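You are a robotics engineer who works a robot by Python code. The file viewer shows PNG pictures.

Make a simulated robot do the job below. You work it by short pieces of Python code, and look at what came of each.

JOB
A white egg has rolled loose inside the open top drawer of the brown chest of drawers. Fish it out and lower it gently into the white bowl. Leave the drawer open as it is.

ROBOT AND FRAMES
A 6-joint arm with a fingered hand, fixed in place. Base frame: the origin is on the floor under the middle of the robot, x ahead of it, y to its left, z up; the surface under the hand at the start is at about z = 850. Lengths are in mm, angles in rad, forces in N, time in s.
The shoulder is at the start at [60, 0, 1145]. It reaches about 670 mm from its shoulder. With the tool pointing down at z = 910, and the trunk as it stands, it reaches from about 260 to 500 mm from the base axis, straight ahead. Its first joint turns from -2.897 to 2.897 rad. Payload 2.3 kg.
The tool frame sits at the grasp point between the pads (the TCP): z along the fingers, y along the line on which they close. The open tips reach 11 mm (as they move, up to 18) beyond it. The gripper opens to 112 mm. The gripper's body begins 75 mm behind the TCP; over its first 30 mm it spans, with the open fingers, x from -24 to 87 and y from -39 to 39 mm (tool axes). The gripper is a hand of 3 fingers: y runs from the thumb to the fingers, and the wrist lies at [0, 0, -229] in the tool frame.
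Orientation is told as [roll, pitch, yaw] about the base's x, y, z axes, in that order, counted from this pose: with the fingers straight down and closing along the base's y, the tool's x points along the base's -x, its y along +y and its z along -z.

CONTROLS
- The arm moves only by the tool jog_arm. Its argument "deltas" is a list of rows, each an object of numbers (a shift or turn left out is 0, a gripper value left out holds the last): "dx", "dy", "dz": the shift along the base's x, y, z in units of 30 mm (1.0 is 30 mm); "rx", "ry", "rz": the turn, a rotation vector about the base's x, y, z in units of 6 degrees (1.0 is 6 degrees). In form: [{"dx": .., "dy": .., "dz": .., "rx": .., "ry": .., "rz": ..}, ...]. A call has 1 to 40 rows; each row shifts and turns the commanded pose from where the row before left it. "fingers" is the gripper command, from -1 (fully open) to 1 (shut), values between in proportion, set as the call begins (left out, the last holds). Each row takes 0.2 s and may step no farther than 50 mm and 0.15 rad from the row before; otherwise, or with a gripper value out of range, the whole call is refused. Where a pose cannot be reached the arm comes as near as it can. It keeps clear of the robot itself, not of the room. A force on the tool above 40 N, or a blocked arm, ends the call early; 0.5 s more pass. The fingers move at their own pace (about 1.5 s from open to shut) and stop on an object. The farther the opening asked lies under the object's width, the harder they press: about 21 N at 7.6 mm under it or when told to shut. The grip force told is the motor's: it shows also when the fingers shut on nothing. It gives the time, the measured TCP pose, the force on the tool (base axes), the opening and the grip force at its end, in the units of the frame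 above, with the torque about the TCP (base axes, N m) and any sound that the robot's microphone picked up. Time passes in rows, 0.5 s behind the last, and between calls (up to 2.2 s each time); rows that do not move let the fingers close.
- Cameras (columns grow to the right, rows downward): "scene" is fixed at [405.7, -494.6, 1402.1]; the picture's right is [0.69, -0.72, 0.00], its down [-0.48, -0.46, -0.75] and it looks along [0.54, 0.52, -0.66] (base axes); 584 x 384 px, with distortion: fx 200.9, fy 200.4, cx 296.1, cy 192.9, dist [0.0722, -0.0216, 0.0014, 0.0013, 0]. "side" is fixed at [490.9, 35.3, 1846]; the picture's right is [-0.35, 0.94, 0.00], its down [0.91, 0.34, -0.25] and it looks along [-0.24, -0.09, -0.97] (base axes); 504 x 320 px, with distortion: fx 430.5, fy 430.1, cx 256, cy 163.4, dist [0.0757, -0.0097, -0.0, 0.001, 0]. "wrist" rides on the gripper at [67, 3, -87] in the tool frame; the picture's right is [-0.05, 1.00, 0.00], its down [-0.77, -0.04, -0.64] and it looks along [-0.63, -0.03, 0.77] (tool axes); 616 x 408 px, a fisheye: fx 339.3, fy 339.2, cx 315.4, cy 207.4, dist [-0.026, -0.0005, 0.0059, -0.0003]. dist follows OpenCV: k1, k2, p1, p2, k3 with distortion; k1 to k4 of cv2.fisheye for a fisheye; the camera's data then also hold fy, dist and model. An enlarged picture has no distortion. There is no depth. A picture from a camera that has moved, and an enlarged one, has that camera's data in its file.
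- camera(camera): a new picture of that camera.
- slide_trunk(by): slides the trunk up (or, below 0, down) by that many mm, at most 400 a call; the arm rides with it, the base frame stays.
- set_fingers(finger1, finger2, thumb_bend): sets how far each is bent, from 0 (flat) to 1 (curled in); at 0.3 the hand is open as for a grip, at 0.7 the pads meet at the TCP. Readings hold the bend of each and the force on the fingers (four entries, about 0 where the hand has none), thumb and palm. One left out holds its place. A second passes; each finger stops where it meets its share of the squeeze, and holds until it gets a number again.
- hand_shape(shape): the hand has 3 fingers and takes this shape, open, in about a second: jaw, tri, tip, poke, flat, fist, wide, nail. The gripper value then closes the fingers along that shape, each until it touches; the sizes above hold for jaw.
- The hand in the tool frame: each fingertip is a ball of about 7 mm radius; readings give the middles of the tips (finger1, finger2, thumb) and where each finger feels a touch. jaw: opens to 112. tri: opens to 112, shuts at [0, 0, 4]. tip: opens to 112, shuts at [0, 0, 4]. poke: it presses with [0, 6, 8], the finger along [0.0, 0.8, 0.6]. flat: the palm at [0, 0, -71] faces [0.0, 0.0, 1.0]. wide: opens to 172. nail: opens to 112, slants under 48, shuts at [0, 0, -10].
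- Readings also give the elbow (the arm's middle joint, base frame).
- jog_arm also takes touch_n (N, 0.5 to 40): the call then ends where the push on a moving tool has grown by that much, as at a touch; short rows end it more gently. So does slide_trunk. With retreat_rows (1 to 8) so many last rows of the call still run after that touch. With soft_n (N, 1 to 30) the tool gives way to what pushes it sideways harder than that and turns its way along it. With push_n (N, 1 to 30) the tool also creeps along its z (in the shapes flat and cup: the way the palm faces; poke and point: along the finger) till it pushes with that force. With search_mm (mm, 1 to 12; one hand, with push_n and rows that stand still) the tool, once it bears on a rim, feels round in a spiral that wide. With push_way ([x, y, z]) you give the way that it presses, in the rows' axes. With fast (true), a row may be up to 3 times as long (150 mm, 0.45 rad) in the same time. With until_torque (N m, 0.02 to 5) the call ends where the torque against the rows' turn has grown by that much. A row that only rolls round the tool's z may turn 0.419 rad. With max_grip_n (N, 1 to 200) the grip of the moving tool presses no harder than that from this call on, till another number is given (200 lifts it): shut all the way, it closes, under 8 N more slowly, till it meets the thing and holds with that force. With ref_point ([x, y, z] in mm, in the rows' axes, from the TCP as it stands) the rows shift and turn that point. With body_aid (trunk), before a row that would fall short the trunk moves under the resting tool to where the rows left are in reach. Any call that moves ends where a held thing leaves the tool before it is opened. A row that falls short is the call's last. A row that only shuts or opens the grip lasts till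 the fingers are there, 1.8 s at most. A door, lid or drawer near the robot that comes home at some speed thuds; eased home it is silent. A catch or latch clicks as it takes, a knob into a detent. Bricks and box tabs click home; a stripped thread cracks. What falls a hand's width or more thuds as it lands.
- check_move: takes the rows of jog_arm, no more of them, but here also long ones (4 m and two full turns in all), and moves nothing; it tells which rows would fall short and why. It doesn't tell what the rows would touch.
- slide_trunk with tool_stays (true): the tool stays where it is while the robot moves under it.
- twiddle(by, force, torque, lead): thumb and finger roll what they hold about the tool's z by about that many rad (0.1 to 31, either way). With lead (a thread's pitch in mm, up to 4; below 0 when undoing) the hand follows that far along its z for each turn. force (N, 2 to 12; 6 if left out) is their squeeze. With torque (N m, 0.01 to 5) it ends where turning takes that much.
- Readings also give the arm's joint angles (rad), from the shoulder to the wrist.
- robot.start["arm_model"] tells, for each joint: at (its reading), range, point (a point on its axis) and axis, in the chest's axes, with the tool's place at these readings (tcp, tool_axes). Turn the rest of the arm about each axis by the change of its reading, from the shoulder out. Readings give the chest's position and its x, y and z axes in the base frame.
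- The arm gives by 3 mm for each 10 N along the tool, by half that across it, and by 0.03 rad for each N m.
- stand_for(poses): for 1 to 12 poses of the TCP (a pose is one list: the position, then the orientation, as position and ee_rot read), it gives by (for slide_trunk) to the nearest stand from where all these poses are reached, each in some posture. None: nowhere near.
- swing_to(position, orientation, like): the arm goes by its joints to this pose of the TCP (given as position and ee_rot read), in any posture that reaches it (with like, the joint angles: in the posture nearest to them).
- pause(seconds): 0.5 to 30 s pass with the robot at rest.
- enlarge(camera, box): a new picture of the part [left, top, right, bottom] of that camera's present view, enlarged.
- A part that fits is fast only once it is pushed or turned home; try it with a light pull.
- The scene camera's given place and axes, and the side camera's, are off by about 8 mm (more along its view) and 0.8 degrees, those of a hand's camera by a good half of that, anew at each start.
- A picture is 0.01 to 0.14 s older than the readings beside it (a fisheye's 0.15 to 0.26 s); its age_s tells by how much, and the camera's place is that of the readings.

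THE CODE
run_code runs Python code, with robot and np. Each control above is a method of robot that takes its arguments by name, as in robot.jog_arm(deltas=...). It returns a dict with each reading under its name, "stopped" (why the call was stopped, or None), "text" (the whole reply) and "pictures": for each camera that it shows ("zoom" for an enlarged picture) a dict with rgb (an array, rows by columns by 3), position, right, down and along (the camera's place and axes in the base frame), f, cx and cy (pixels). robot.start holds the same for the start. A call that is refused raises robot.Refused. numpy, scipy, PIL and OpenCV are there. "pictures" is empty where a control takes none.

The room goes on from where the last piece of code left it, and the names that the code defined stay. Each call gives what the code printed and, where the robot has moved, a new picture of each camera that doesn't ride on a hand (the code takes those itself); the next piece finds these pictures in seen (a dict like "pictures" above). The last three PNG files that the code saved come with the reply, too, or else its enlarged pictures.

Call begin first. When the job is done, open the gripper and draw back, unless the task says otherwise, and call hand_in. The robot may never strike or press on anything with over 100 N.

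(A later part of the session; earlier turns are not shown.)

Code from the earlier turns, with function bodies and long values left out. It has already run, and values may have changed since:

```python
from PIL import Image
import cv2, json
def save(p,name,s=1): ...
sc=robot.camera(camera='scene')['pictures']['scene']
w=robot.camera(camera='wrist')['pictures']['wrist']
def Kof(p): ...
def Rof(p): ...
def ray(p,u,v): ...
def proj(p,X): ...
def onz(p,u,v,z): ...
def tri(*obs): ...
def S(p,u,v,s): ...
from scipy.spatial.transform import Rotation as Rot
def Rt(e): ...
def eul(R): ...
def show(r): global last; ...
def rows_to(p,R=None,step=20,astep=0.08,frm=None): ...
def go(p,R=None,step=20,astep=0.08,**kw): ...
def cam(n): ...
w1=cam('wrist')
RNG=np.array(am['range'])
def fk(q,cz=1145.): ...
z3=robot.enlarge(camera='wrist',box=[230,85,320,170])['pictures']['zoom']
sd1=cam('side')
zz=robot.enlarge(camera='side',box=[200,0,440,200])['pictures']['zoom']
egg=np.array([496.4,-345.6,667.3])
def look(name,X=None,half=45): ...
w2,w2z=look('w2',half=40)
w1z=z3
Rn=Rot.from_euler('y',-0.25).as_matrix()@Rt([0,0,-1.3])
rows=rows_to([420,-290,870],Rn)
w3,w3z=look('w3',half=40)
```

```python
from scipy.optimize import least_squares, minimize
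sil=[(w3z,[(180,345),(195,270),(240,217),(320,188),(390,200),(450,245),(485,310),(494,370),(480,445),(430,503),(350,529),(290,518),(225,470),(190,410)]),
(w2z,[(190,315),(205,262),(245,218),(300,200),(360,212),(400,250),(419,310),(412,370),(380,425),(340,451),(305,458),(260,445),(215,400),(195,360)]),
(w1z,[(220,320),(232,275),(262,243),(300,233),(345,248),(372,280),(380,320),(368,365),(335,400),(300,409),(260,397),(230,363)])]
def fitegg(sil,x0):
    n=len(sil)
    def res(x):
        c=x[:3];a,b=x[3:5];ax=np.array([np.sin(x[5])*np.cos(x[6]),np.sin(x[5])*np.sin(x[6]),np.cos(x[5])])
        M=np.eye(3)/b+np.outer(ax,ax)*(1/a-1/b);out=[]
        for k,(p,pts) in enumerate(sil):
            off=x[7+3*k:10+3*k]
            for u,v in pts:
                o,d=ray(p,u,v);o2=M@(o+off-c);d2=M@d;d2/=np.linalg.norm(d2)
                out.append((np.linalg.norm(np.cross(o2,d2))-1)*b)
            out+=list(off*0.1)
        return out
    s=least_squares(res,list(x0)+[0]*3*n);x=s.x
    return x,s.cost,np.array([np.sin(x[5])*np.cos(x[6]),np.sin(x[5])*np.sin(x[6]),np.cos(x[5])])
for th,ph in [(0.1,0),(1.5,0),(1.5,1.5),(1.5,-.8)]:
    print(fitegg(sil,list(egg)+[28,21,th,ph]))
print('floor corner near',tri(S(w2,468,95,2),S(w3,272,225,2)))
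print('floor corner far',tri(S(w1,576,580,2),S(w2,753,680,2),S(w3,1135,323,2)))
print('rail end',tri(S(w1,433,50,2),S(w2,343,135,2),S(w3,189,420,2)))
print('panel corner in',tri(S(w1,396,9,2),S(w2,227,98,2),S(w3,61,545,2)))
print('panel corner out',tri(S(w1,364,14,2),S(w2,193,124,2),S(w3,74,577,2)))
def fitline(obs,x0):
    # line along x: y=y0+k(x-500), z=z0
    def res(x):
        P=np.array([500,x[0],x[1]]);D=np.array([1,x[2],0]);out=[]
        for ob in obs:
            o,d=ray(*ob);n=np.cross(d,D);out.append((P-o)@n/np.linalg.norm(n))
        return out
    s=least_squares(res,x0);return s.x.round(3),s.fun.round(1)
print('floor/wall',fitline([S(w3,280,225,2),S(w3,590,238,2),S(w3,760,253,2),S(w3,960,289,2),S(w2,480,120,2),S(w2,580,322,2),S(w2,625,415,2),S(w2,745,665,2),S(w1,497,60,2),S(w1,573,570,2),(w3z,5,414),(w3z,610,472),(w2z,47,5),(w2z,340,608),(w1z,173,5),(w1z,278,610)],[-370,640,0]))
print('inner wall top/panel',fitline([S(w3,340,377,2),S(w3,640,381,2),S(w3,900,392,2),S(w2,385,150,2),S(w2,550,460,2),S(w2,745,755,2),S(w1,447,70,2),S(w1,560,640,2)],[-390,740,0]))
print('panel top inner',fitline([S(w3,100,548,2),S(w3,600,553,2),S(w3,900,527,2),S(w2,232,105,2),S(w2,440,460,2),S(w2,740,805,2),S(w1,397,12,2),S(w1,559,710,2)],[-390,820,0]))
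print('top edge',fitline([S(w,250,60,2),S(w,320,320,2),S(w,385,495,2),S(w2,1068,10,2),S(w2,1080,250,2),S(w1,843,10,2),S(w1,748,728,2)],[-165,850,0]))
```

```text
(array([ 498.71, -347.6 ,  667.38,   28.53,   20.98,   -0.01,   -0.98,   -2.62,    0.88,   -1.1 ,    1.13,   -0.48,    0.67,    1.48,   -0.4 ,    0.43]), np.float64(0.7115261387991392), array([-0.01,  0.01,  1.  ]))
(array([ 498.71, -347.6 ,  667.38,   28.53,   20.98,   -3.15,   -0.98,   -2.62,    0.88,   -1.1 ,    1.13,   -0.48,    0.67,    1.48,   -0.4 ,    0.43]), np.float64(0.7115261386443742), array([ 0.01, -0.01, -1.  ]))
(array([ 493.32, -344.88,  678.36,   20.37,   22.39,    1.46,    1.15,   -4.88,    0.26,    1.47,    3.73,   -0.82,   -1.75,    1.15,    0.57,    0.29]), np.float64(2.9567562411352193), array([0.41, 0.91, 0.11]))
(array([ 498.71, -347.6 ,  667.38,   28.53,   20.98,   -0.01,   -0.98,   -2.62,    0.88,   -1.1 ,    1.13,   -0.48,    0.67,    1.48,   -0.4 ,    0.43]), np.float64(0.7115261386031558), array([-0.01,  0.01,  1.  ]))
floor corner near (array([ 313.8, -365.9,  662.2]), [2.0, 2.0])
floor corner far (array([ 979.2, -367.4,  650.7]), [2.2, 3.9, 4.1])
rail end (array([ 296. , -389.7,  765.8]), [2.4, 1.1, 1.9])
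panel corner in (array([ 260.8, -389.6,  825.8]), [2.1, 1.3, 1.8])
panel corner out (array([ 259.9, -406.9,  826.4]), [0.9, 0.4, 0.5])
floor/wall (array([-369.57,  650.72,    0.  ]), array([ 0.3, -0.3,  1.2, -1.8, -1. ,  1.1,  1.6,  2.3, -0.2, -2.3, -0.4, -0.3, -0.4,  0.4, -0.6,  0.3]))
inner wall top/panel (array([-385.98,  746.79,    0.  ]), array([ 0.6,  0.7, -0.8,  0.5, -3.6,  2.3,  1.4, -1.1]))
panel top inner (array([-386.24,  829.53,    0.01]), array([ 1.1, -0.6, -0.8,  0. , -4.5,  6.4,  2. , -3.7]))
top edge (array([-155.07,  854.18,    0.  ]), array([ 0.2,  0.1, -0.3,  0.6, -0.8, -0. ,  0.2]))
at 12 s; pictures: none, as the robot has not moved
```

```python
r=show(robot.jog_arm(deltas=[{}]*5,fingers=-0.05))
print(r['fingertips'],r['bend'])
r=robot.pause(seconds=0.6);last=r
w3b=cam('wrist')
Rc=Rt(r['ee_rot']);pc=np.array(r['position'])
print(Rc.T@(w3b['position']-pc),(Rc.T@Rof(w3b).T).T.round(4).tolist())
im=cv2.resize(np.array(w3b['rgb']).astype('uint8'),None,fx=2,fy=2,interpolation=cv2.INTER_CUBIC)
for t in r['fingertips']:
    X=pc+Rc@np.array(t);u,v=proj(w3b,X)[0];rad=7/np.linalg.norm(X-w3b['position'])*339*2
    cv2.circle(im,(int(u*2+.5),int(v*2+.5)),int(rad),(255,0,0),1)
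Image.fromarray(im).save('w.png')
zz=robot.enlarge(camera='scene',box=[130,250,290,380])['pictures']['zoom'];save(zz,'z.png',2)
```

```text
{'t': 13.9, 'stopped': None, 'position': [418.0, -291.5, 870.7], 'ee_rot': [0.239, -0.071, -1.312], 'wrist_force': [0.5, -0.1, 0.4], 'grip_width': 58.1, 'grip_force': 0.1, 'finger forces': [0.1, 0.0, 0.0, 0.0, 0.0, 0.1], 'joint angles': [0.763, 1.265, 0.0, 0.899, -0.019, 0.941, -1.426], 'elbow': [222.7, -155.4, 1185.0], 'chest position': [-0.1, 0.8, 1144.6]}
[[10.4, 36.2, 3.9], [-9.6, 35.8, 4.2], [-0.4, -36.4, 3.8]] [0.49, 0.49, 0.49]
[ 67.73   3.27 -86.3 ] [[-0.0462, 0.999, 0.0026], [-0.7714, -0.0341, -0.6354], [-0.6346, -0.0312, 0.7721]]
at 15 s; pictures: scene, side, w.png, z.png
```

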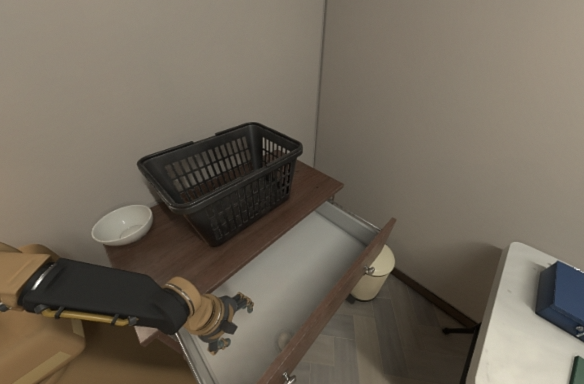

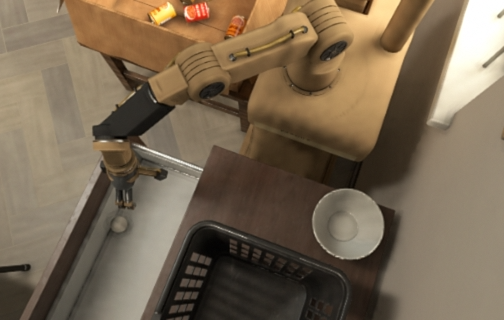

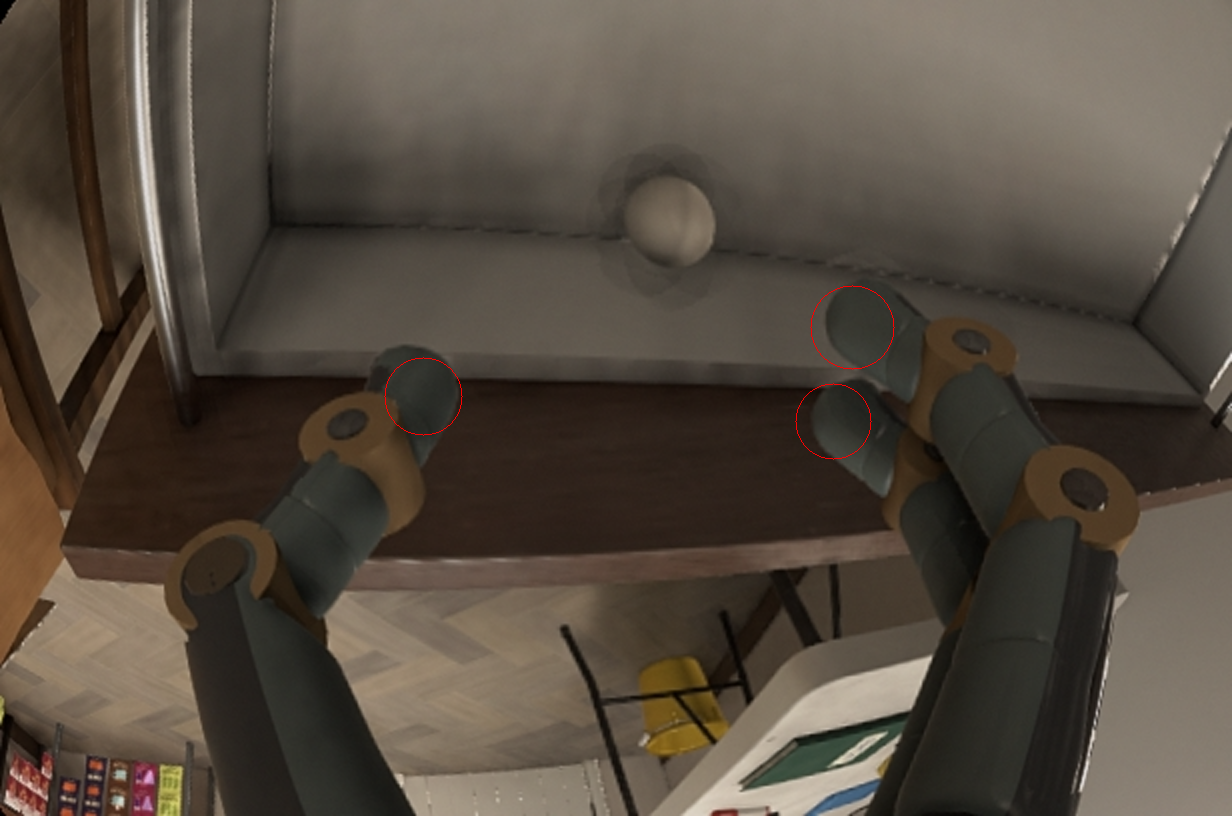

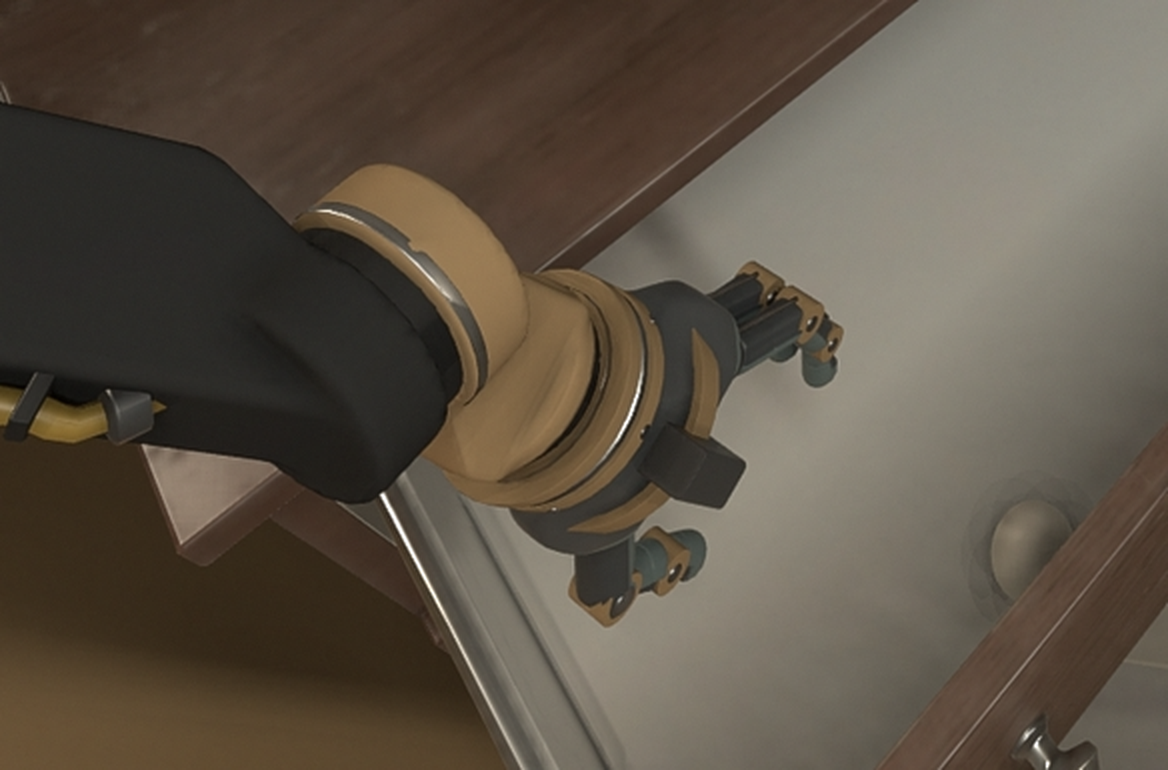

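```python
Cp=np.array([67.3,3.1,-86.6]);CR=np.array([[-0.0470,0.999,0.001],[-0.7712,-0.035,-0.636],[-0.6352,-0.0312,0.7717]]);CR=Rot.from_matrix(CR).as_matrix()
def corr(p,x):
    q=dict(p);R=Rof(p);q['position']=np.array(p['position'])+R.T@x[:3]
    R2=Rot.from_rotvec(x[3:6]).as_matrix()@R;q['right'],q['down'],q['along']=R2;return q
toolcam=dict(w3b);toolcam['position']=Cp;toolcam['right'],toolcam['down'],toolcam['along']=CR
feats=[[S(w,37,140,2),S(w1,396,9,2),S(w2,227,98,2),S(w3,61,545,2)],
[S(w,26,141,2),S(w1,364,14,2),S(w2,193,124,2),S(w3,74,577,2)],
[S(w1,433,50,2),S(w2,343,135,2),S(w3,189,420,2)],
[S(w1,576,580,2),S(w2,753,680,2),S(w3,1135,323,2)],
[S(w,244,287,2),(w1z,300,321),(w2z,304,329),(w3z,337,358)]]
tipobs=[([10.3,62.3,4],S(toolcam,1015,321,2)),([-10.2,62.6,4],S(toolcam,987,414,2)),([0,-63.3,3.6],S(toolcam,278,396,2)),
([10.2,36,4],S(toolcam,866,324,2)),([-10,36,4],S(toolcam,849,417,2)),([0,-36.4,3.6],S(toolcam,412,386,2))]
def res(x):
    out=[]
    for f in feats:
        obs=[(corr(p,x),u,v) for p,u,v in f];rs=[ray(*o) for o in obs]
        A=sum(np.eye(3)-np.outer(d,d) for o,d in rs);b=sum((np.eye(3)-np.outer(d,d))@o for o,d in rs);X=np.linalg.solve(A,b)
        for o,d in rs: out+=list(np.cross(X-o,d)/(1+np.linalg.norm(X-o)*0.002))
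    for X,(p,u,v) in tipobs:
        o,d=ray(corr(p,x),u,v);out+=list(np.cross(np.array(X)-o,d)/0.7)
    return out+list(x[:3]/3)+list(x[3:]/0.007)
s=least_squares(res,np.zeros(6),x_scale=[1,1,1,.003,.003,.003]);CX=s.x;print(CX[:3],np.degrees(CX[3:]),s.cost,0.5*np.sum(np.square(res(np.zeros(6)))))
for f in feats: print(tri(*[(corr(p,CX),u,v) for p,u,v in f]))
print(fitegg([(corr(p,CX),q) for p,q in sil],list(egg)+[28,21,0.1,0]))
fl=[S(w3,280,225,2),S(w3,590,238,2),S(w3,760,253,2),S(w3,960,289,2),S(w2,480,120,2),S(w2,580,322,2),S(w2,625,415,2),S(w2,745,665,2),S(w1,497,60,2),S(w1,573,570,2),(w3z,5,414),(w3z,610,472),(w2z,47,5),(w2z,340,608),(w1z,173,5),(w1z,278,610)]
print(fitline([(corr(p,CX),u,v) for p,u,v in fl],[-370,640,0]))
tc=corr(toolcam,CX)
for (u,v,xx) in [(215,568,10),(347,423,9),(1083,488,19),(970,341,18)]:
    o,d=ray(*S(tc,u,v,2));print(o+d*(xx-o[0])/d[0])
```

```text
[ 0.86 -0.06  6.53] [0.11 0.7  0.09] 9.020836664691178 81.26094580447423
(array([ 264.7, -390.2,  825.8]), [1.8, 1.1, 1.6, 0.7])
(array([ 262.9, -408.1,  824.6]), [1.4, 0.8, 0.4, 0.9])
(array([ 298.5, -391.4,  766. ]), [0.9, 0.7, 0.6])
(array([1009.3, -382. ,  628.2]), [1.8, 2.5, 1.1])
(array([ 499.9, -353.1,  665.4]), [0.4, 0.7, 0.8, 0.3])
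(array([ 499.73, -352.82,  665.14,   28.4 ,   20.85,   -0.02,   -1.35,   -0.05,    0.16,   -0.06,    0.52,   -0.58,    0.88,   -0.47,    0.43,   -0.82]), np.float64(0.6318043592124261), array([-0.  ,  0.02,  1.  ]))
(array([-377.77,  639.47,   -0.  ]), array([-0.3, -0.5,  1.3, -1.3, -0.8,  1.4,  1.9,  2.6, -0.2, -3. , -0.6, -0.3, -0.1,  0.7, -0.7,  0. ]))
[ 10.   -47.91 -42.39]
[  9.   -38.99 -15.51]
[ 19.    46.5  -41.93]
[ 18.    44.19 -14.11]
at 15 s; pictures: none, as the robot has not moved
```

```python
egg=np.array([499.7,-352.8,665.5])
def ik(p,R,cz,q0):
    idx=[0,1,3,4,5,6]
    def f(x):
        q=np.zeros(7);q[idx]=x;pp,RR,_=fk(q,cz)
        return np.r_[pp-p,200*Rot.from_matrix(RR@R.T).as_rotvec()]
    lo=RNG[idx,0].copy();lo[2]=0.27
    s=least_squares(f,np.clip(np.array(q0)[idx],lo+.01,RNG[idx,1]-.01),bounds=(lo,RNG[idx,1]))
    q=np.zeros(7);q[idx]=s.x;return q,np.linalg.norm(s.fun)
boxes={'top':([243,-162,780],[1060,290,854]),'basket':([425,-105,850],[900,230,1090]),'panel':([260,-410,600],[1050,-390,829]),'wall':([290,-392,600],[1020,-375.5,747]),'floor':([290,-392,600],[1020,200,638]),'side':([288,-392,600],[316,200,772])}
def bd(X,b):
    lo,hi=np.array(b[0]),np.array(b[1]);d=np.maximum(lo-X,X-hi)
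    return np.linalg.norm(np.maximum(d,0))+min(d.max(),0)
def handsph(h=36):
    return {'thumb':([0,-h,4],8),'thumb2':([0,-h-4,-15],12),'thumb3':([0,-48,-42],14),'f1':([10,h,4],7.5),'f2':([-10,h,4],7.5),'f2b':([-10,h+6,-15],12),'f2c':([-10,48,-42],14),
    'palm':([0,0,-105],45),'plate':([-52,0,-115],20),'cam':([74,3,-95],24),'stalk':([55,0,-145],20),'flange':([0,0,-160],50),'wrist':([0,0,-215],50)}
def clear(p,R,cz,q0,h=36):
    q,e=ik(p,R,cz,q0);_,_,pts=fk(q,cz);out={}
    sph={k:(p+R@np.array(c),r) for k,(c,r) in handsph(h).items()}
    for i,f in enumerate(np.linspace(0.5,1,4)): sph['up%d'%i]=(pts[1]+f*(pts[3]-pts[1]),58)
    for i,f in enumerate(np.linspace(0,1,5)): sph['fore%d'%i]=(pts[4]+f*(pts[5]-pts[4]),52)
    for k,(X,r) in sph.items():
        ds={n:bd(X,b)-r for n,b in boxes.items()};n=min(ds,key=ds.get);out[k]=(n,round(ds[n],1))
    return q,e,out,np.linalg.norm(pts[5]-pts[1])
def ori(t,a,dy):
    t,a=np.radians([t,a]);z=np.array([np.sin(t)*np.cos(a),-np.sin(t)*np.sin(a),-np.cos(t)])
    f=lambda v:[v[0]*z[0]+dy*z[1]+v[1]*z[2],v[0]**2+dy**2+v[1]**2-1]
    v=least_squares(f,[.9,.3]).x;y=np.array([v[0],dy,v[1]]);return np.c_[np.cross(y,z),y,z]
for t,a,dy,cz in [(42,50,.25,985),(45,50,.25,1000),(45,45,.27,1000),(48,50,.25,1010),(48,55,.22,1000),(50,50,.25,1020),(45,55,.2,980)]:
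    R=ori(t,a,dy);p=egg-3*R[:,2]
    q,e,out,d=clear(p,R,cz,last['joint angles'])
    print(t,a,dy,cz,'y',R[:,1],'q',q,'err %.1f d %.1f'%(e,d));print('   ',{k:v for k,v in out.items() if v[1]<35})
```

```text
42 50 0.25 985 y [0.9  0.25 0.35] q [ 0.6   1.61  0.    0.63 -0.86  0.3  -0.12] err 0.0 d 436.9
    {'thumb': ('wall', np.float64(5.2)), 'thumb2': ('wall', np.float64(9.9)), 'thumb3': ('wall', np.float64(19.8)), 'f1': ('floor', np.float64(26.2)), 'f2': ('wall', np.float64(15.5)), 'f2b': ('wall', np.float64(22.2)), 'palm': ('wall', np.float64(33.1)), 'plate': ('wall', np.float64(34.1)), 'wrist': ('top', np.float64(29.1)), 'up3': ('top', np.float64(33.8)), 'fore0': ('top', np.float64(21.7)), 'fore1': ('top', np.float64(4.4)), 'fore2': ('top', np.float64(-2.6)), 'fore3': ('top', np.float64(4.5)), 'fore4': ('top', np.float64(20.1))}
45 50 0.25 1000 y [0.89 0.25 0.38] q [ 0.6   1.67  0.    0.62  2.03 -0.25 -2.72] err 0.0 d 437.5
    {'thumb': ('floor', np.float64(5.1)), 'thumb2': ('wall', np.float64(10.5)), 'thumb3': ('wall', np.float64(21.1)), 'f1': ('floor', np.float64(27.0)), 'f2': ('wall', np.float64(15.6)), 'f2b': ('wall', np.float64(22.9)), 'cam': ('floor', np.float64(29.8)), 'wrist': ('top', np.float64(22.7)), 'up3': ('top', np.float64(34.2)), 'fore0': ('top', np.float64(18.3)), 'fore1': ('top', np.float64(-1.4)), 'fore2': ('top', np.float64(-10.2)), 'fore3': ('top', np.float64(-1.8)), 'fore4': ('top', np.float64(13.3))}
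45 45 0.27 1000 y [0.87 0.27 0.42] q [ 0.63  1.65  0.    0.68  1.89 -0.13 -2.65] err 0.0 d 434.7
    {'thumb': ('floor', np.float64(3.6)), 'thumb2': ('wall', np.float64(8.9)), 'thumb3': ('wall', np.float64(18.2)), 'f1': ('floor', np.float64(28.8)), 'f2': ('wall', np.float64(16.2)), 'f2b': ('wall', np.float64(22.8)), 'palm': ('wall', np.float64(31.7)), 'plate': ('wall', np.float64(30.0)), 'cam': ('floor', np.float64(32.0)), 'wrist': ('top', np.float64(31.8)), 'fore0': ('top', np.float64(23.5)), 'fore1': ('top', np.float64(5.3)), 'fore2': ('top', np.float64(-1.2)), 'fore3': ('top', np.float64(7.6)), 'fore4': ('top', np.float64(23.0))}
48 50 0.25 1010 y [0.88 0.25 0.41] q [ 0.59  1.73  0.    0.6   1.59 -0.24 -2.26] err 0.0 d 438.0
    {'thumb': ('floor', np.float64(4.0)), 'thumb2': ('wall', np.float64(10.9)), 'thumb3': ('wall', np.float64(22.3)), 'f1': ('floor', np.float64(28.0)), 'f2': ('wall', np.float64(15.8)), 'f2b': ('wall', np.float64(23.6)), 'cam': ('floor', np.float64(24.6)), 'wrist': ('top', np.float64(16.7)), 'up3': ('top', np.float64(32.6)), 'fore0': ('top', np.float64(13.7)), 'fore1': ('top', np.float64(-8.2)), 'fore2': ('top', np.float64(-17.9)), 'fore3': ('top', np.float64(-7.5)), 'fore4': ('top', np.float64(6.9))}
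48 55 0.22 1000 y [0.9  0.22 0.37] q [ 0.55  1.71  0.    0.59  1.8  -0.35 -2.4 ] err 0.0 d 438.4
    {'thumb': ('floor', np.float64(5.4)), 'thumb2': ('floor', np.float64(12.6)), 'thumb3': ('wall', np.float64(25.5)), 'f1': ('floor', np.float64(26.4)), 'f2': ('wall', np.float64(14.9)), 'f2b': ('wall', np.float64(23.3)), 'cam': ('floor', np.float64(22.7)), 'wrist': ('top', np.float64(8.1)), 'up3': ('top', np.float64(27.2)), 'fore0': ('top', np.float64(10.4)), 'fore1': ('top', np.float64(-12.8)), 'fore2': ('top', np.float64(-25.9)), 'fore3': ('top', np.float64(-16.3)), 'fore4': ('top', np.float64(-2.2))}
50 50 0.25 1020 y [0.87 0.25 0.43] q [ 0.59  1.81  0.    0.52  1.47 -0.26 -2.12] err 0.0 d 440.7
    {'thumb': ('floor', np.float64(3.2)), 'thumb2': ('floor', np.float64(9.7)), 'thumb3': ('floor', np.float64(21.6)), 'f1': ('floor', np.float64(28.7)), 'f2': ('wall', np.float64(15.9)), 'f2b': ('wall', np.float64(24.1)), 'cam': ('floor', np.float64(21.1)), 'wrist': ('top', np.float64(12.9)), 'up3': ('top', np.float64(25.6)), 'fore0': ('top', np.float64(7.0)), 'fore1': ('top', np.float64(-15.7)), 'fore2': ('top', np.float64(-24.2)), 'fore3': ('top', np.float64(-11.6)), 'fore4': ('top', np.float64(2.9))}
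45 55 0.2 980 y [0.91 0.2  0.36] q [ 0.56  1.59  0.    0.69 -1.28  0.35  0.34] err 0.0 d 434.6
    {'thumb': ('floor', np.float64(5.9)), 'thumb2': ('wall', np.float64(13.1)), 'thumb3': ('wall', np.float64(25.2)), 'f1': ('floor', np.float64(26.1)), 'f2': ('wall', np.float64(13.9)), 'f2b': ('wall', np.float64(21.6)), 'cam': ('floor', np.float64(28.8)), 'wrist': ('top', np.float64(14.5)), 'up3': ('top', np.float64(32.5)), 'fore0': ('top', np.float64(17.1)), 'fore1': ('top', np.float64(-4.4)), 'fore2': ('top', np.float64(-16.5)), 'fore3': ('top', np.float64(-9.8)), 'fore4': ('top', np.float64(4.7))}
at 15 s; pictures: none, as the robot has not moved
```

```python
def overlay(p,q,cz,name,s=2,rad=50):
    im=cv2.resize(np.array(p['rgb']).astype('uint8'),None,fx=s,fy=s,interpolation=cv2.INTER_CUBIC)
    pp,RR,pts=fk(q,cz);P=np.vstack([pts[[1,3,4]],pts[4]*.5+pts[5]*.5,pts[[5,6]],pp]);uv=(proj(p,P)+.5)*s
    for i in range(len(P)):
        if i: cv2.line(im,tuple(uv[i-1].astype(int).tolist()),tuple(uv[i].astype(int).tolist()),(0,255,0),1)
        dep=(P[i]-p['position'])@np.array(p['along'])
        if i<len(P)-1: cv2.circle(im,tuple(uv[i].astype(int).tolist()),int(rad/dep*p['f']*s),(255,0,0),1)
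    Image.fromarray(im).save(name)
za=robot.enlarge(camera='side',box=[70,0,370,230])['pictures']['zoom']
zb=robot.enlarge(camera='scene',box=[0,200,290,384])['pictures']['zoom']
overlay(za,last['joint angles'],1145,'a.png');overlay(zb,last['joint angles'],1145,'b.png')
overlay(sc,robot.start['joint angles'],1145,'c.png')
for t in (34,36,38,40,42):
  for a in (40,44,48):
    R=ori(t,a,.27);p=egg-3*R[:,2];W=p-229*R[:,2];h=np.hypot(W[0]-60.8,W[1]+1.4)
    if h>440: continue
    for D in (440,434):
      if h>D: continue
      cz=W[2]+np.sqrt(D**2-h**2)
      q,e,out,d=clear(p,R,cz,[.7,1.5,0,.6,-.3,.6,-.8])
      print(t,a,'cz %.0f'%cz,'y',R[:,1],'q',q,'d %.0f'%d,{k:float(v[1]) for k,v in out.items() if k in('thumb','thumb2','plate','up3','up2','fore0','fore1','fore2','fore3')})
```

```text
34 40 cz 938 y [0.9  0.27 0.35] q [ 0.67  1.5   0.    0.54 -0.19  0.6  -1.  ] d 440 {'thumb': 4.6, 'thumb2': 6.4, 'plate': 13.2, 'up2': 22.0, 'up3': 13.3, 'fore0': 21.4, 'fore1': 18.5, 'fore2': 24.6, 'fore3': 37.9}
34 40 cz 893 y [0.9  0.27 0.35] q [ 0.67  1.32  0.    0.69 -0.19  0.62 -1.01] d 434 {'thumb': 4.6, 'thumb2': 6.4, 'plate': 13.2, 'up2': 12.5, 'up3': 9.2, 'fore0': 18.8, 'fore1': 16.7, 'fore2': 23.7, 'fore3': 37.5}
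34 44 cz 935 y [0.91 0.27 0.31] q [ 0.65  1.49  0.    0.54 -0.29  0.61 -0.91] d 440 {'thumb': 4.6, 'thumb2': 6.9, 'plate': 17.2, 'up2': 19.1, 'up3': 11.5, 'fore0': 18.6, 'fore1': 14.4, 'fore2': 19.3, 'fore3': 31.7}
34 44 cz 884 y [0.91 0.27 0.31] q [ 0.65  1.3   0.    0.7  -0.3   0.65 -0.93] d 434 {'thumb': 4.6, 'thumb2': 6.9, 'plate': 17.2, 'up2': 6.8, 'up3': 4.7, 'fore0': 14.1, 'fore1': 11.3, 'fore2': 17.7, 'fore3': 31.1}
34 48 cz 926 y [0.92 0.27 0.28] q [ 0.63  1.47  0.    0.54 -0.39  0.65 -0.85] d 440 {'thumb': 4.6, 'thumb2': 7.4, 'plate': 21.1, 'up2': 13.5, 'up3': 7.3, 'fore0': 14.6, 'fore1': 9.6, 'fore2': 13.8, 'fore3': 25.8}
36 40 cz 964 y [0.89 0.27 0.37] q [ 0.67  1.57  0.    0.54 -0.17  0.48 -0.95] d 440 {'thumb': 4.6, 'thumb2': 6.7, 'plate': 15.7, 'up2': 33.2, 'up3': 22.4, 'fore0': 24.7, 'fore1': 18.6, 'fore2': 22.0, 'fore3': 33.9}
36 40 cz 937 y [0.89 0.27 0.37] q [ 0.67  1.43  0.    0.69 -0.16  0.45 -0.94] d 434 {'thumb': 4.6, 'thumb2': 6.7, 'plate': 15.7, 'up2': 32.0, 'up3': 26.7, 'fore0': 27.6, 'fore1': 20.7, 'fore2': 23.2, 'fore3': 34.3}
36 44 cz 961 y [0.9  0.27 0.34] q [ 0.65  1.56  0.    0.54 -0.3   0.49 -0.83] d 440 {'thumb': 4.6, 'thumb2': 7.2, 'plate': 20.0, 'up2': 30.8, 'up3': 21.1, 'fore0': 22.3, 'fore1': 14.6, 'fore2': 16.5, 'fore3': 27.4}
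36 44 cz 933 y [0.9  0.27 0.34] q [ 0.65  1.42  0.    0.69 -0.3   0.47 -0.81] d 434 {'thumb': 4.6, 'thumb2': 7.2, 'plate': 20.0, 'up2': 29.2, 'up3': 25.0, 'fore0': 24.9, 'fore1': 16.5, 'fore2': 17.5, 'fore3': 27.8}
36 48 cz 954 y [0.92 0.27 0.3 ] q [ 0.62  1.54  0.    0.54 -0.42  0.53 -0.74] d 440 {'thumb': 4.5, 'thumb2': 7.8, 'plate': 24.1, 'up2': 26.5, 'up3': 18.0, 'fore0': 19.1, 'fore1': 10.3, 'fore2': 11.1, 'fore3': 21.2}
36 48 cz 924 y [0.92 0.27 0.3 ] q [ 0.62  1.4   0.    0.69 -0.43  0.52 -0.73] d 434 {'thumb': 4.5, 'thumb2': 7.8, 'plate': 24.1, 'up2': 23.7, 'up3': 20.8, 'fore0': 21.0, 'fore1': 11.6, 'fore2': 11.8, 'fore3': 21.5}
38 40 cz 981 y [0.88 0.27 0.39] q [ 0.67  1.62  0.    0.53 -0.16  0.37 -0.9 ] d 440 {'thumb': 4.6, 'thumb2': 7.0, 'plate': 18.3, 'up2': 40.6, 'up3': 27.9, 'fore0': 25.6, 'fore1': 17.1, 'fore2': 18.7, 'fore3': 29.8}
38 40 cz 960 y [0.88 0.27 0.39] q [ 0.67  1.5   0.    0.69 -0.15  0.33 -0.88] d 434 {'thumb': 4.6, 'thumb2': 7.0, 'plate': 18.3, 'up2': 41.9, 'up3': 34.6, 'fore0': 30.2, 'fore1': 20.4, 'fore2': 20.5, 'fore3': 30.5}
38 44 cz 979 y [0.89 0.27 0.36] q [ 0.64  1.61  0.    0.53 -0.33  0.39 -0.74] d 440 {'thumb': 4.6, 'thumb2': 7.6, 'plate': 22.8, 'up2': 38.4, 'up3': 26.7, 'fore0': 23.4, 'fore1': 13.1, 'fore2': 13.0, 'fore3': 23.0}
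38 44 cz 957 y [0.89 0.27 0.36] q [ 0.64  1.49  0.    0.69 -0.35  0.35 -0.7 ] d 434 {'thumb': 4.6, 'thumb2': 7.6, 'plate': 22.8, 'up2': 39.5, 'up3': 33.3, 'fore0': 27.8, 'fore1': 16.4, 'fore2': 14.8, 'fore3': 23.6}
38 48 cz 973 y [0.91 0.27 0.32] q [ 0.62  1.6   0.    0.53 -0.48  0.44 -0.62] d 440 {'thumb': 4.5, 'thumb2': 8.1, 'plate': 27.1, 'up2': 34.6, 'up3': 24.1, 'fore0': 20.6, 'fore1': 9.0, 'fore2': 7.4, 'fore3': 16.6}
38 48 cz 950 y [0.91 0.27 0.32] q [ 0.62  1.47  0.    0.69 -0.5   0.4  -0.58] d 434 {'thumb': 4.5, 'thumb2': 8.1, 'plate': 27.1, 'up2': 35.2, 'up3': 30.2, 'fore0': 24.6, 'fore1': 12.0, 'fore2': 9.1, 'fore3': 17.1}
40 40 cz 995 y [0.87 0.27 0.41] q [ 0.67  1.66  0.    0.53 -0.16  0.28 -0.84] d 440 {'thumb': 3.9, 'thumb2': 7.3, 'plate': 20.7, 'up2': 45.7, 'up3': 31.2, 'fore0': 25.2, 'fore1': 14.7, 'fore2': 15.0, 'fore3': 25.8}
40 40 cz 976 y [0.87 0.27 0.41] q [ 0.67  1.55  0.    0.69 -0.16  0.23 -0.81] d 434 {'thumb': 3.9, 'thumb2': 7.3, 'plate': 20.7, 'up2': 48.2, 'up3': 39.1, 'fore0': 30.6, 'fore1': 18.7, 'fore2': 17.2, 'fore3': 26.6}
40 44 cz 992 y [0.89 0.27 0.38] q [ 0.64  1.66  0.    0.53 -0.39  0.31 -0.62] d 440 {'thumb': 4.5, 'thumb2': 7.9, 'plate': 25.5, 'up2': 43.6, 'up3': 30.1, 'fore0': 23.0, 'fore1': 10.7, 'fore2': 9.0, 'fore3': 18.7}
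40 44 cz 973 y [0.89 0.27 0.38] q [ 0.64  1.54  0.    0.69 -0.44  0.26 -0.55] d 434 {'thumb': 4.5, 'thumb2': 7.9, 'plate': 25.5, 'up2': 46.0, 'up3': 37.9, 'fore0': 28.3, 'fore1': 14.6, 'fore2': 11.2, 'fore3': 19.4}
40 48 cz 987 y [0.9  0.27 0.34] q [ 0.62  1.65  0.    0.53 -0.58  0.35 -0.47] d 440 {'thumb': 4.5, 'thumb2': 8.5, 'plate': 30.1, 'up2': 40.0, 'up3': 27.7, 'fore0': 20.5, 'fore1': 6.7, 'fore2': 3.2, 'fore3': 11.9}
40 48 cz 968 y [0.9  0.27 0.34] q [ 0.62  1.53  0.    0.69 -0.63  0.31 -0.39] d 434 {'thumb': 4.5, 'thumb2': 8.5, 'plate': 30.1, 'up2': 42.2, 'up3': 35.3, 'fore0': 25.5, 'fore1': 10.4, 'fore2': 5.3, 'fore3': 12.6}
42 40 cz 1005 y [0.86 0.27 0.44] q [ 0.67  1.7   0.    0.53 -0.18  0.2  -0.76] d 440 {'thumb': 3.1, 'thumb2': 7.6, 'plate': 23.2, 'up2': 49.2, 'up3': 33.1, 'fore0': 23.7, 'fore1': 11.7, 'fore2': 11.0, 'fore3': 22.0}
42 40 cz 988 y [0.86 0.27 0.44] q [ 0.67  1.59  0.    0.69 -0.21  0.14 -0.7 ] d 434 {'thumb': 3.1, 'thumb2': 7.6, 'plate': 23.2, 'up2': 52.4, 'up3': 41.6, 'fore0': 29.6, 'fore1': 16.1, 'fore2': 13.4, 'fore3': 22.8}
42 44 cz 1003 y [0.88 0.27 0.4 ] q [ 0.64  1.7   0.    0.53 -0.51  0.23 -0.45] d 440 {'thumb': 4.4, 'thumb2': 8.3, 'plate': 28.0, 'up2': 47.1, 'up3': 32.0, 'fore0': 21.7, 'fore1': 7.6, 'fore2': 4.7, 'fore3': 14.5}
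42 44 cz 986 y [0.88 0.27 0.4 ] q [ 0.64  1.59  0.    0.69 -0.62  0.18 -0.31] d 434 {'thumb': 4.4, 'thumb2': 8.3, 'plate': 28.0, 'up2': 50.3, 'up3': 40.5, 'fore0': 27.4, 'fore1': 11.9, 'fore2': 7.1, 'fore3': 15.3}
42 48 cz 998 y [0.89 0.27 0.36] q [ 0.61  1.69  0.    0.53 -0.72  0.29 -0.28] d 440 {'thumb': 4.5, 'thumb2': 8.9, 'plate': 32.4, 'up2': 43.6, 'up3': 29.8, 'fore0': 19.4, 'fore1': 3.6, 'fore2': -1.3, 'fore3': 7.4}
42 48 cz 981 y [0.89 0.27 0.36] q [ 0.61  1.57  0.    0.69 -0.84  0.25 -0.14] d 434 {'thumb': 4.5, 'thumb2': 8.9, 'plate': 32.4, 'up2': 46.7, 'up3': 38.2, 'fore0': 24.8, 'fore1': 7.8, 'fore2': 1.1, 'fore3': 8.2}
at 15 s; pictures: a.png, b.png, c.png
```

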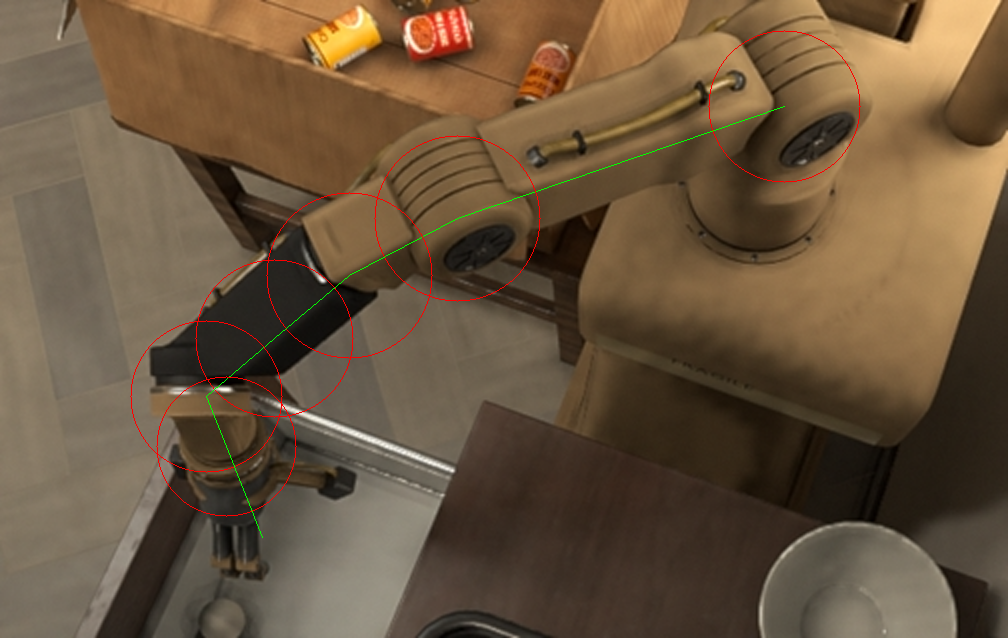

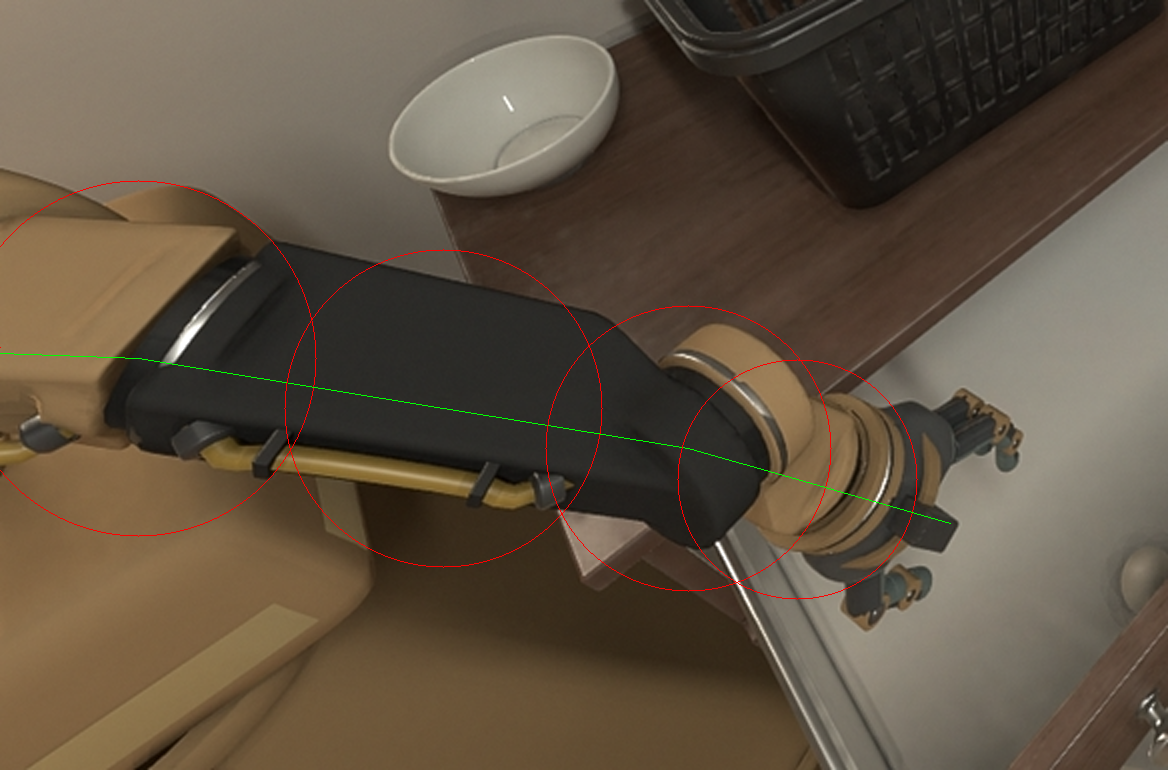

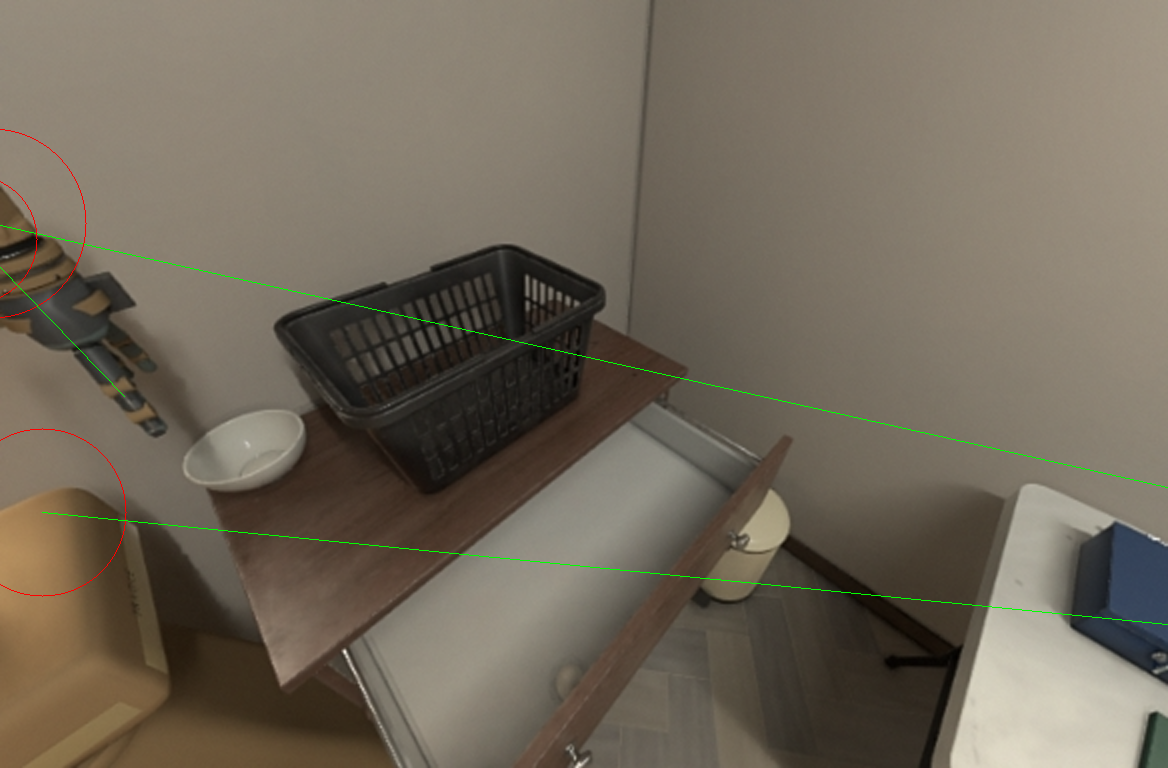

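```python
go([345,-275,960],Rt([0,0,-1.9]))
go([345,-275,960],Rt([0,0,-3.3]),astep=0.12)
robot.pause(seconds=.6)
w4=cam('wrist');save(w4,'w.png',2)
```

```text
{'t': 16.7, 'stopped': None, 'position': [345.2, -274.7, 960.7], 'ee_rot': [0.003, 0.001, -1.895], 'wrist_force': [-0.5, 1.0, 0.7], 'grip_width': 58.0, 'grip_force': 0.0, 'finger forces': [0.0, 0.0, 0.0, 0.0, 0.0, 0.0], 'joint angles': [0.768, 0.897, 0.0, 1.18, -0.344, 1.253, -0.792], 'elbow': [199.5, -137.3, 1263.8], 'chest position': [-0.4, 1.0, 1144.6]}
{'t': 19.5, 'stopped': None, 'position': [344.9, -274.4, 958.8], 'ee_rot': [-0.002, 0.004, 2.976], 'wrist_force': [0.4, -0.1, 0.7], 'grip_width': 58.0, 'grip_force': 0.1, 'finger forces': [0.0, 0.1, 0.0, 0.0, 0.0, 0.0], 'joint angles': [0.77, 0.897, 0.0, 1.185, -0.34, 1.246, 0.62], 'elbow': [199.5, -137.3, 1263.8], 'chest position': [-0.2, 0.9, 1144.6]}
at 20 s; pictures: scene, side, w.png
```

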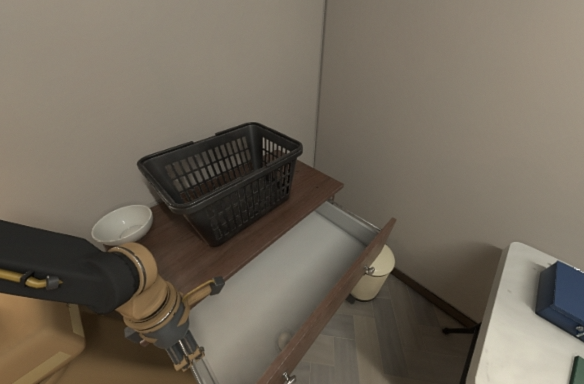

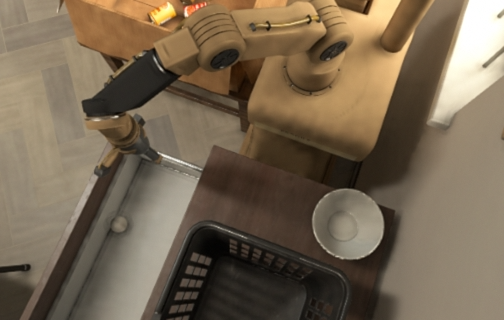

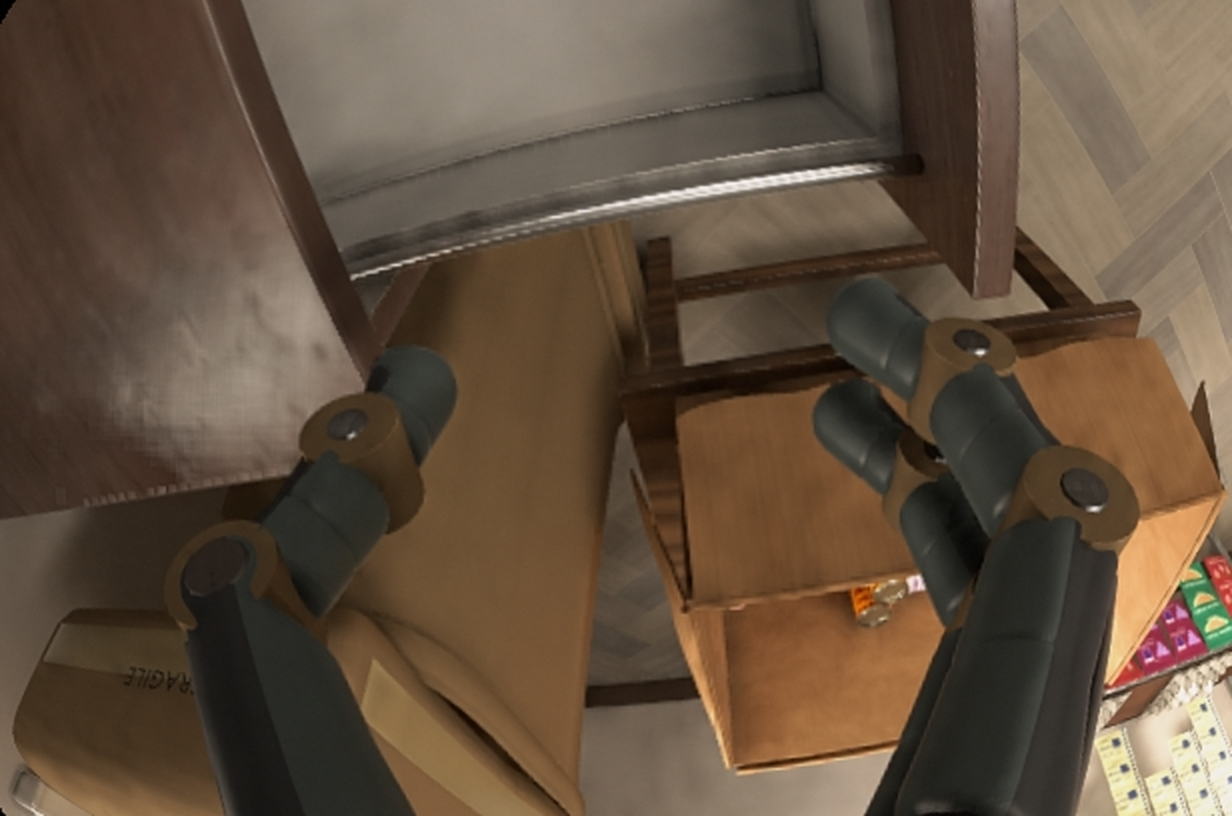

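```python
w4c=corr(w4,CX)
print('box corner',tri(S(w4c,690,610,2),(sd1,232,52)),'flap',tri(S(w4c,632,470,2),(sd1,247,60)))
print('rail end',tri(S(corr(w3,CX),189,420,2),S(w4c,920,163,2)),'panel',tri(S(corr(w3,CX),61,545,2),S(w4c,978,297,2)),'floor corner',tri(S(corr(w3,CX),272,225,2),S(w4c,822,90,2)))
Rg=ori(38,43,.26);print(Rg,eul(Rg))
pg=egg-3*Rg[:,2]
for back in (0,25,50,70):
    q,e,out,d=clear(pg-back*Rg[:,2],Rg,962,[.7,1.5,0,.6,-.3,.6,-.8]);print(back,q,round(e,1),round(d),{k:float(v[1]) for k,v in out.items() if v[1]<30})
go([345,-275,960],Rt([0,0,-1.6]),astep=0.12)
pre=pg-40*Rg[:,2]+[0,8,183+15]
rows=rows_to(pre,Rg);print(pre,robot.check_move(deltas=rows)['text'])
```

```text
box corner (array([ -59.5, -240. ,  730.3]), [8.5, 8.5]) flap (array([-111.2, -205.1,  542. ]), [44.9, 44.9])
rail end (array([ 298.8, -392.4,  765.2]), [0.1, 0.1]) panel (array([ 260.5, -397.2,  820.5]), [0.2, 0.2]) floor corner (array([ 305.3, -379.6,  635. ]), [0.8, 0.8])
[[-0.05  0.89  0.45]
 [ 0.87  0.26 -0.42]
 [-0.49  0.37 -0.79]] [ 0.44 -0.51 -1.51]
0 [ 0.65  1.51  0.    0.67 -0.3   0.35 -0.73] 0.0 435 {'thumb': 4.9, 'thumb2': 7.9, 'thumb3': 15.1, 'f1': 27.6, 'f2': 15.4, 'f2b': 20.5, 'palm': 23.1, 'plate': 21.5, 'fore0': 28.1, 'fore1': 17.1, 'fore2': 16.0, 'fore3': 25.2}
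25 [ 0.65  1.32  0.    0.99 -0.43  0.21 -0.52] 0.0 416 {'thumb': 15.4, 'thumb2': 18.4, 'thumb3': 25.6, 'f2': 25.9, 'fore2': 28.9, 'fore3': 25.3}
50 [ 0.64  1.18  0.    1.21 -0.66  0.13 -0.25] 0.0 397 {'thumb': 25.9, 'thumb2': 28.9, 'fore4': 27.9}
70 [ 0.64  1.08  0.    1.34 -0.93  0.1   0.04] 0.0 382 {'wrist': 29.8, 'fore4': 28.9}
{'t': 23.4, 'stopped': None, 'position': [345.6, -273.8, 959.3], 'ee_rot': [0.002, -0.005, -1.597], 'wrist_force': [0.1, -0.3, 0.6], 'grip_width': 58.0, 'grip_force': 0.0, 'finger forces': [0.0, 0.0, 0.1, 0.0, 0.0, 0.1], 'joint angles': [0.764, 0.892, 0.0, 1.189, -0.347, 1.244, -1.08], 'elbow': [202.2, -136.2, 1266.0], 'chest position': [-0.3, 0.9, 1144.6]}
[ 480.34 -326.75  897.38] every row is in reach
fingertips at the last pose, as now bent (base frame): [[513.0, -311.0, 903.0], [514.0, -329.0, 913.0], [449.0, -339.0, 881.0]]
at 23 s; pictures: scene, side
```

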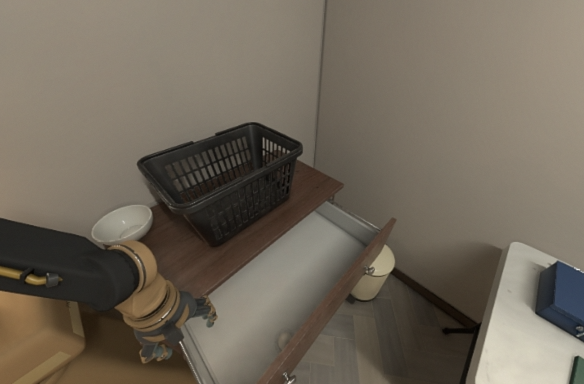

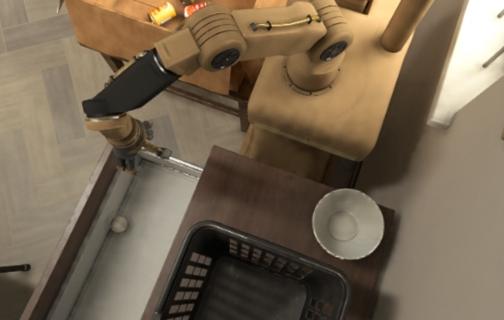

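```python
pre=pg-20*Rg[:,2]+[0,8,183]
rows=rows_to(pre,Rg);print(pre,robot.check_move(deltas=rows)['text'])
go(pre,Rg,step=15,astep=.06)
print(last['trunk travel left (down, up)'])
w5,w5z=look('w5',half=45)
show(robot.slide_trunk(by=-80))
w6,w6z=look('w6',half=60)
```

```text
[ 489.34 -335.14  866.62] every row is in reach
fingertips at the last pose, as now bent (base frame): [[522.0, -319.0, 872.0], [523.0, -337.0, 882.0], [458.0, -347.0, 850.0]]
{'t': 26.5, 'stopped': None, 'position': [489.8, -335.6, 867.0], 'ee_rot': [0.435, -0.51, -1.512], 'wrist_force': [-0.2, 0.4, 1.5], 'grip_width': 58.0, 'grip_force': 0.0, 'finger forces': [0.1, 0.0, 0.1, 0.0, 0.0, 0.0], 'joint angles': [0.634, 1.346, 0.0, 0.955, -0.429, 0.234, -0.525], 'elbow': [246.2, -136.5, 1166.1], 'chest position': [0.0, 0.9, 1144.6]}
[-500.0, 90.0]
{'t': 28.6, 'stopped': None, 'position': [488.4, -335.8, 787.7], 'ee_rot': [0.434, -0.511, -1.512], 'wrist_force': [0.1, 0.5, -0.2], 'grip_width': 58.0, 'grip_force': 0.0, 'finger forces': [0.0, 0.0, 0.0, 0.0, 0.1, 0.0], 'joint angles': [0.632, 1.339, 0.0, 0.965, -0.436, 0.23, -0.517], 'elbow': [243.6, -134.0, 1089.7], 'chest position': [-0.2, 0.1, 1064.4]}
at 29 s; pictures: scene, side, w5z.png, w6.png, w6z.png
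```

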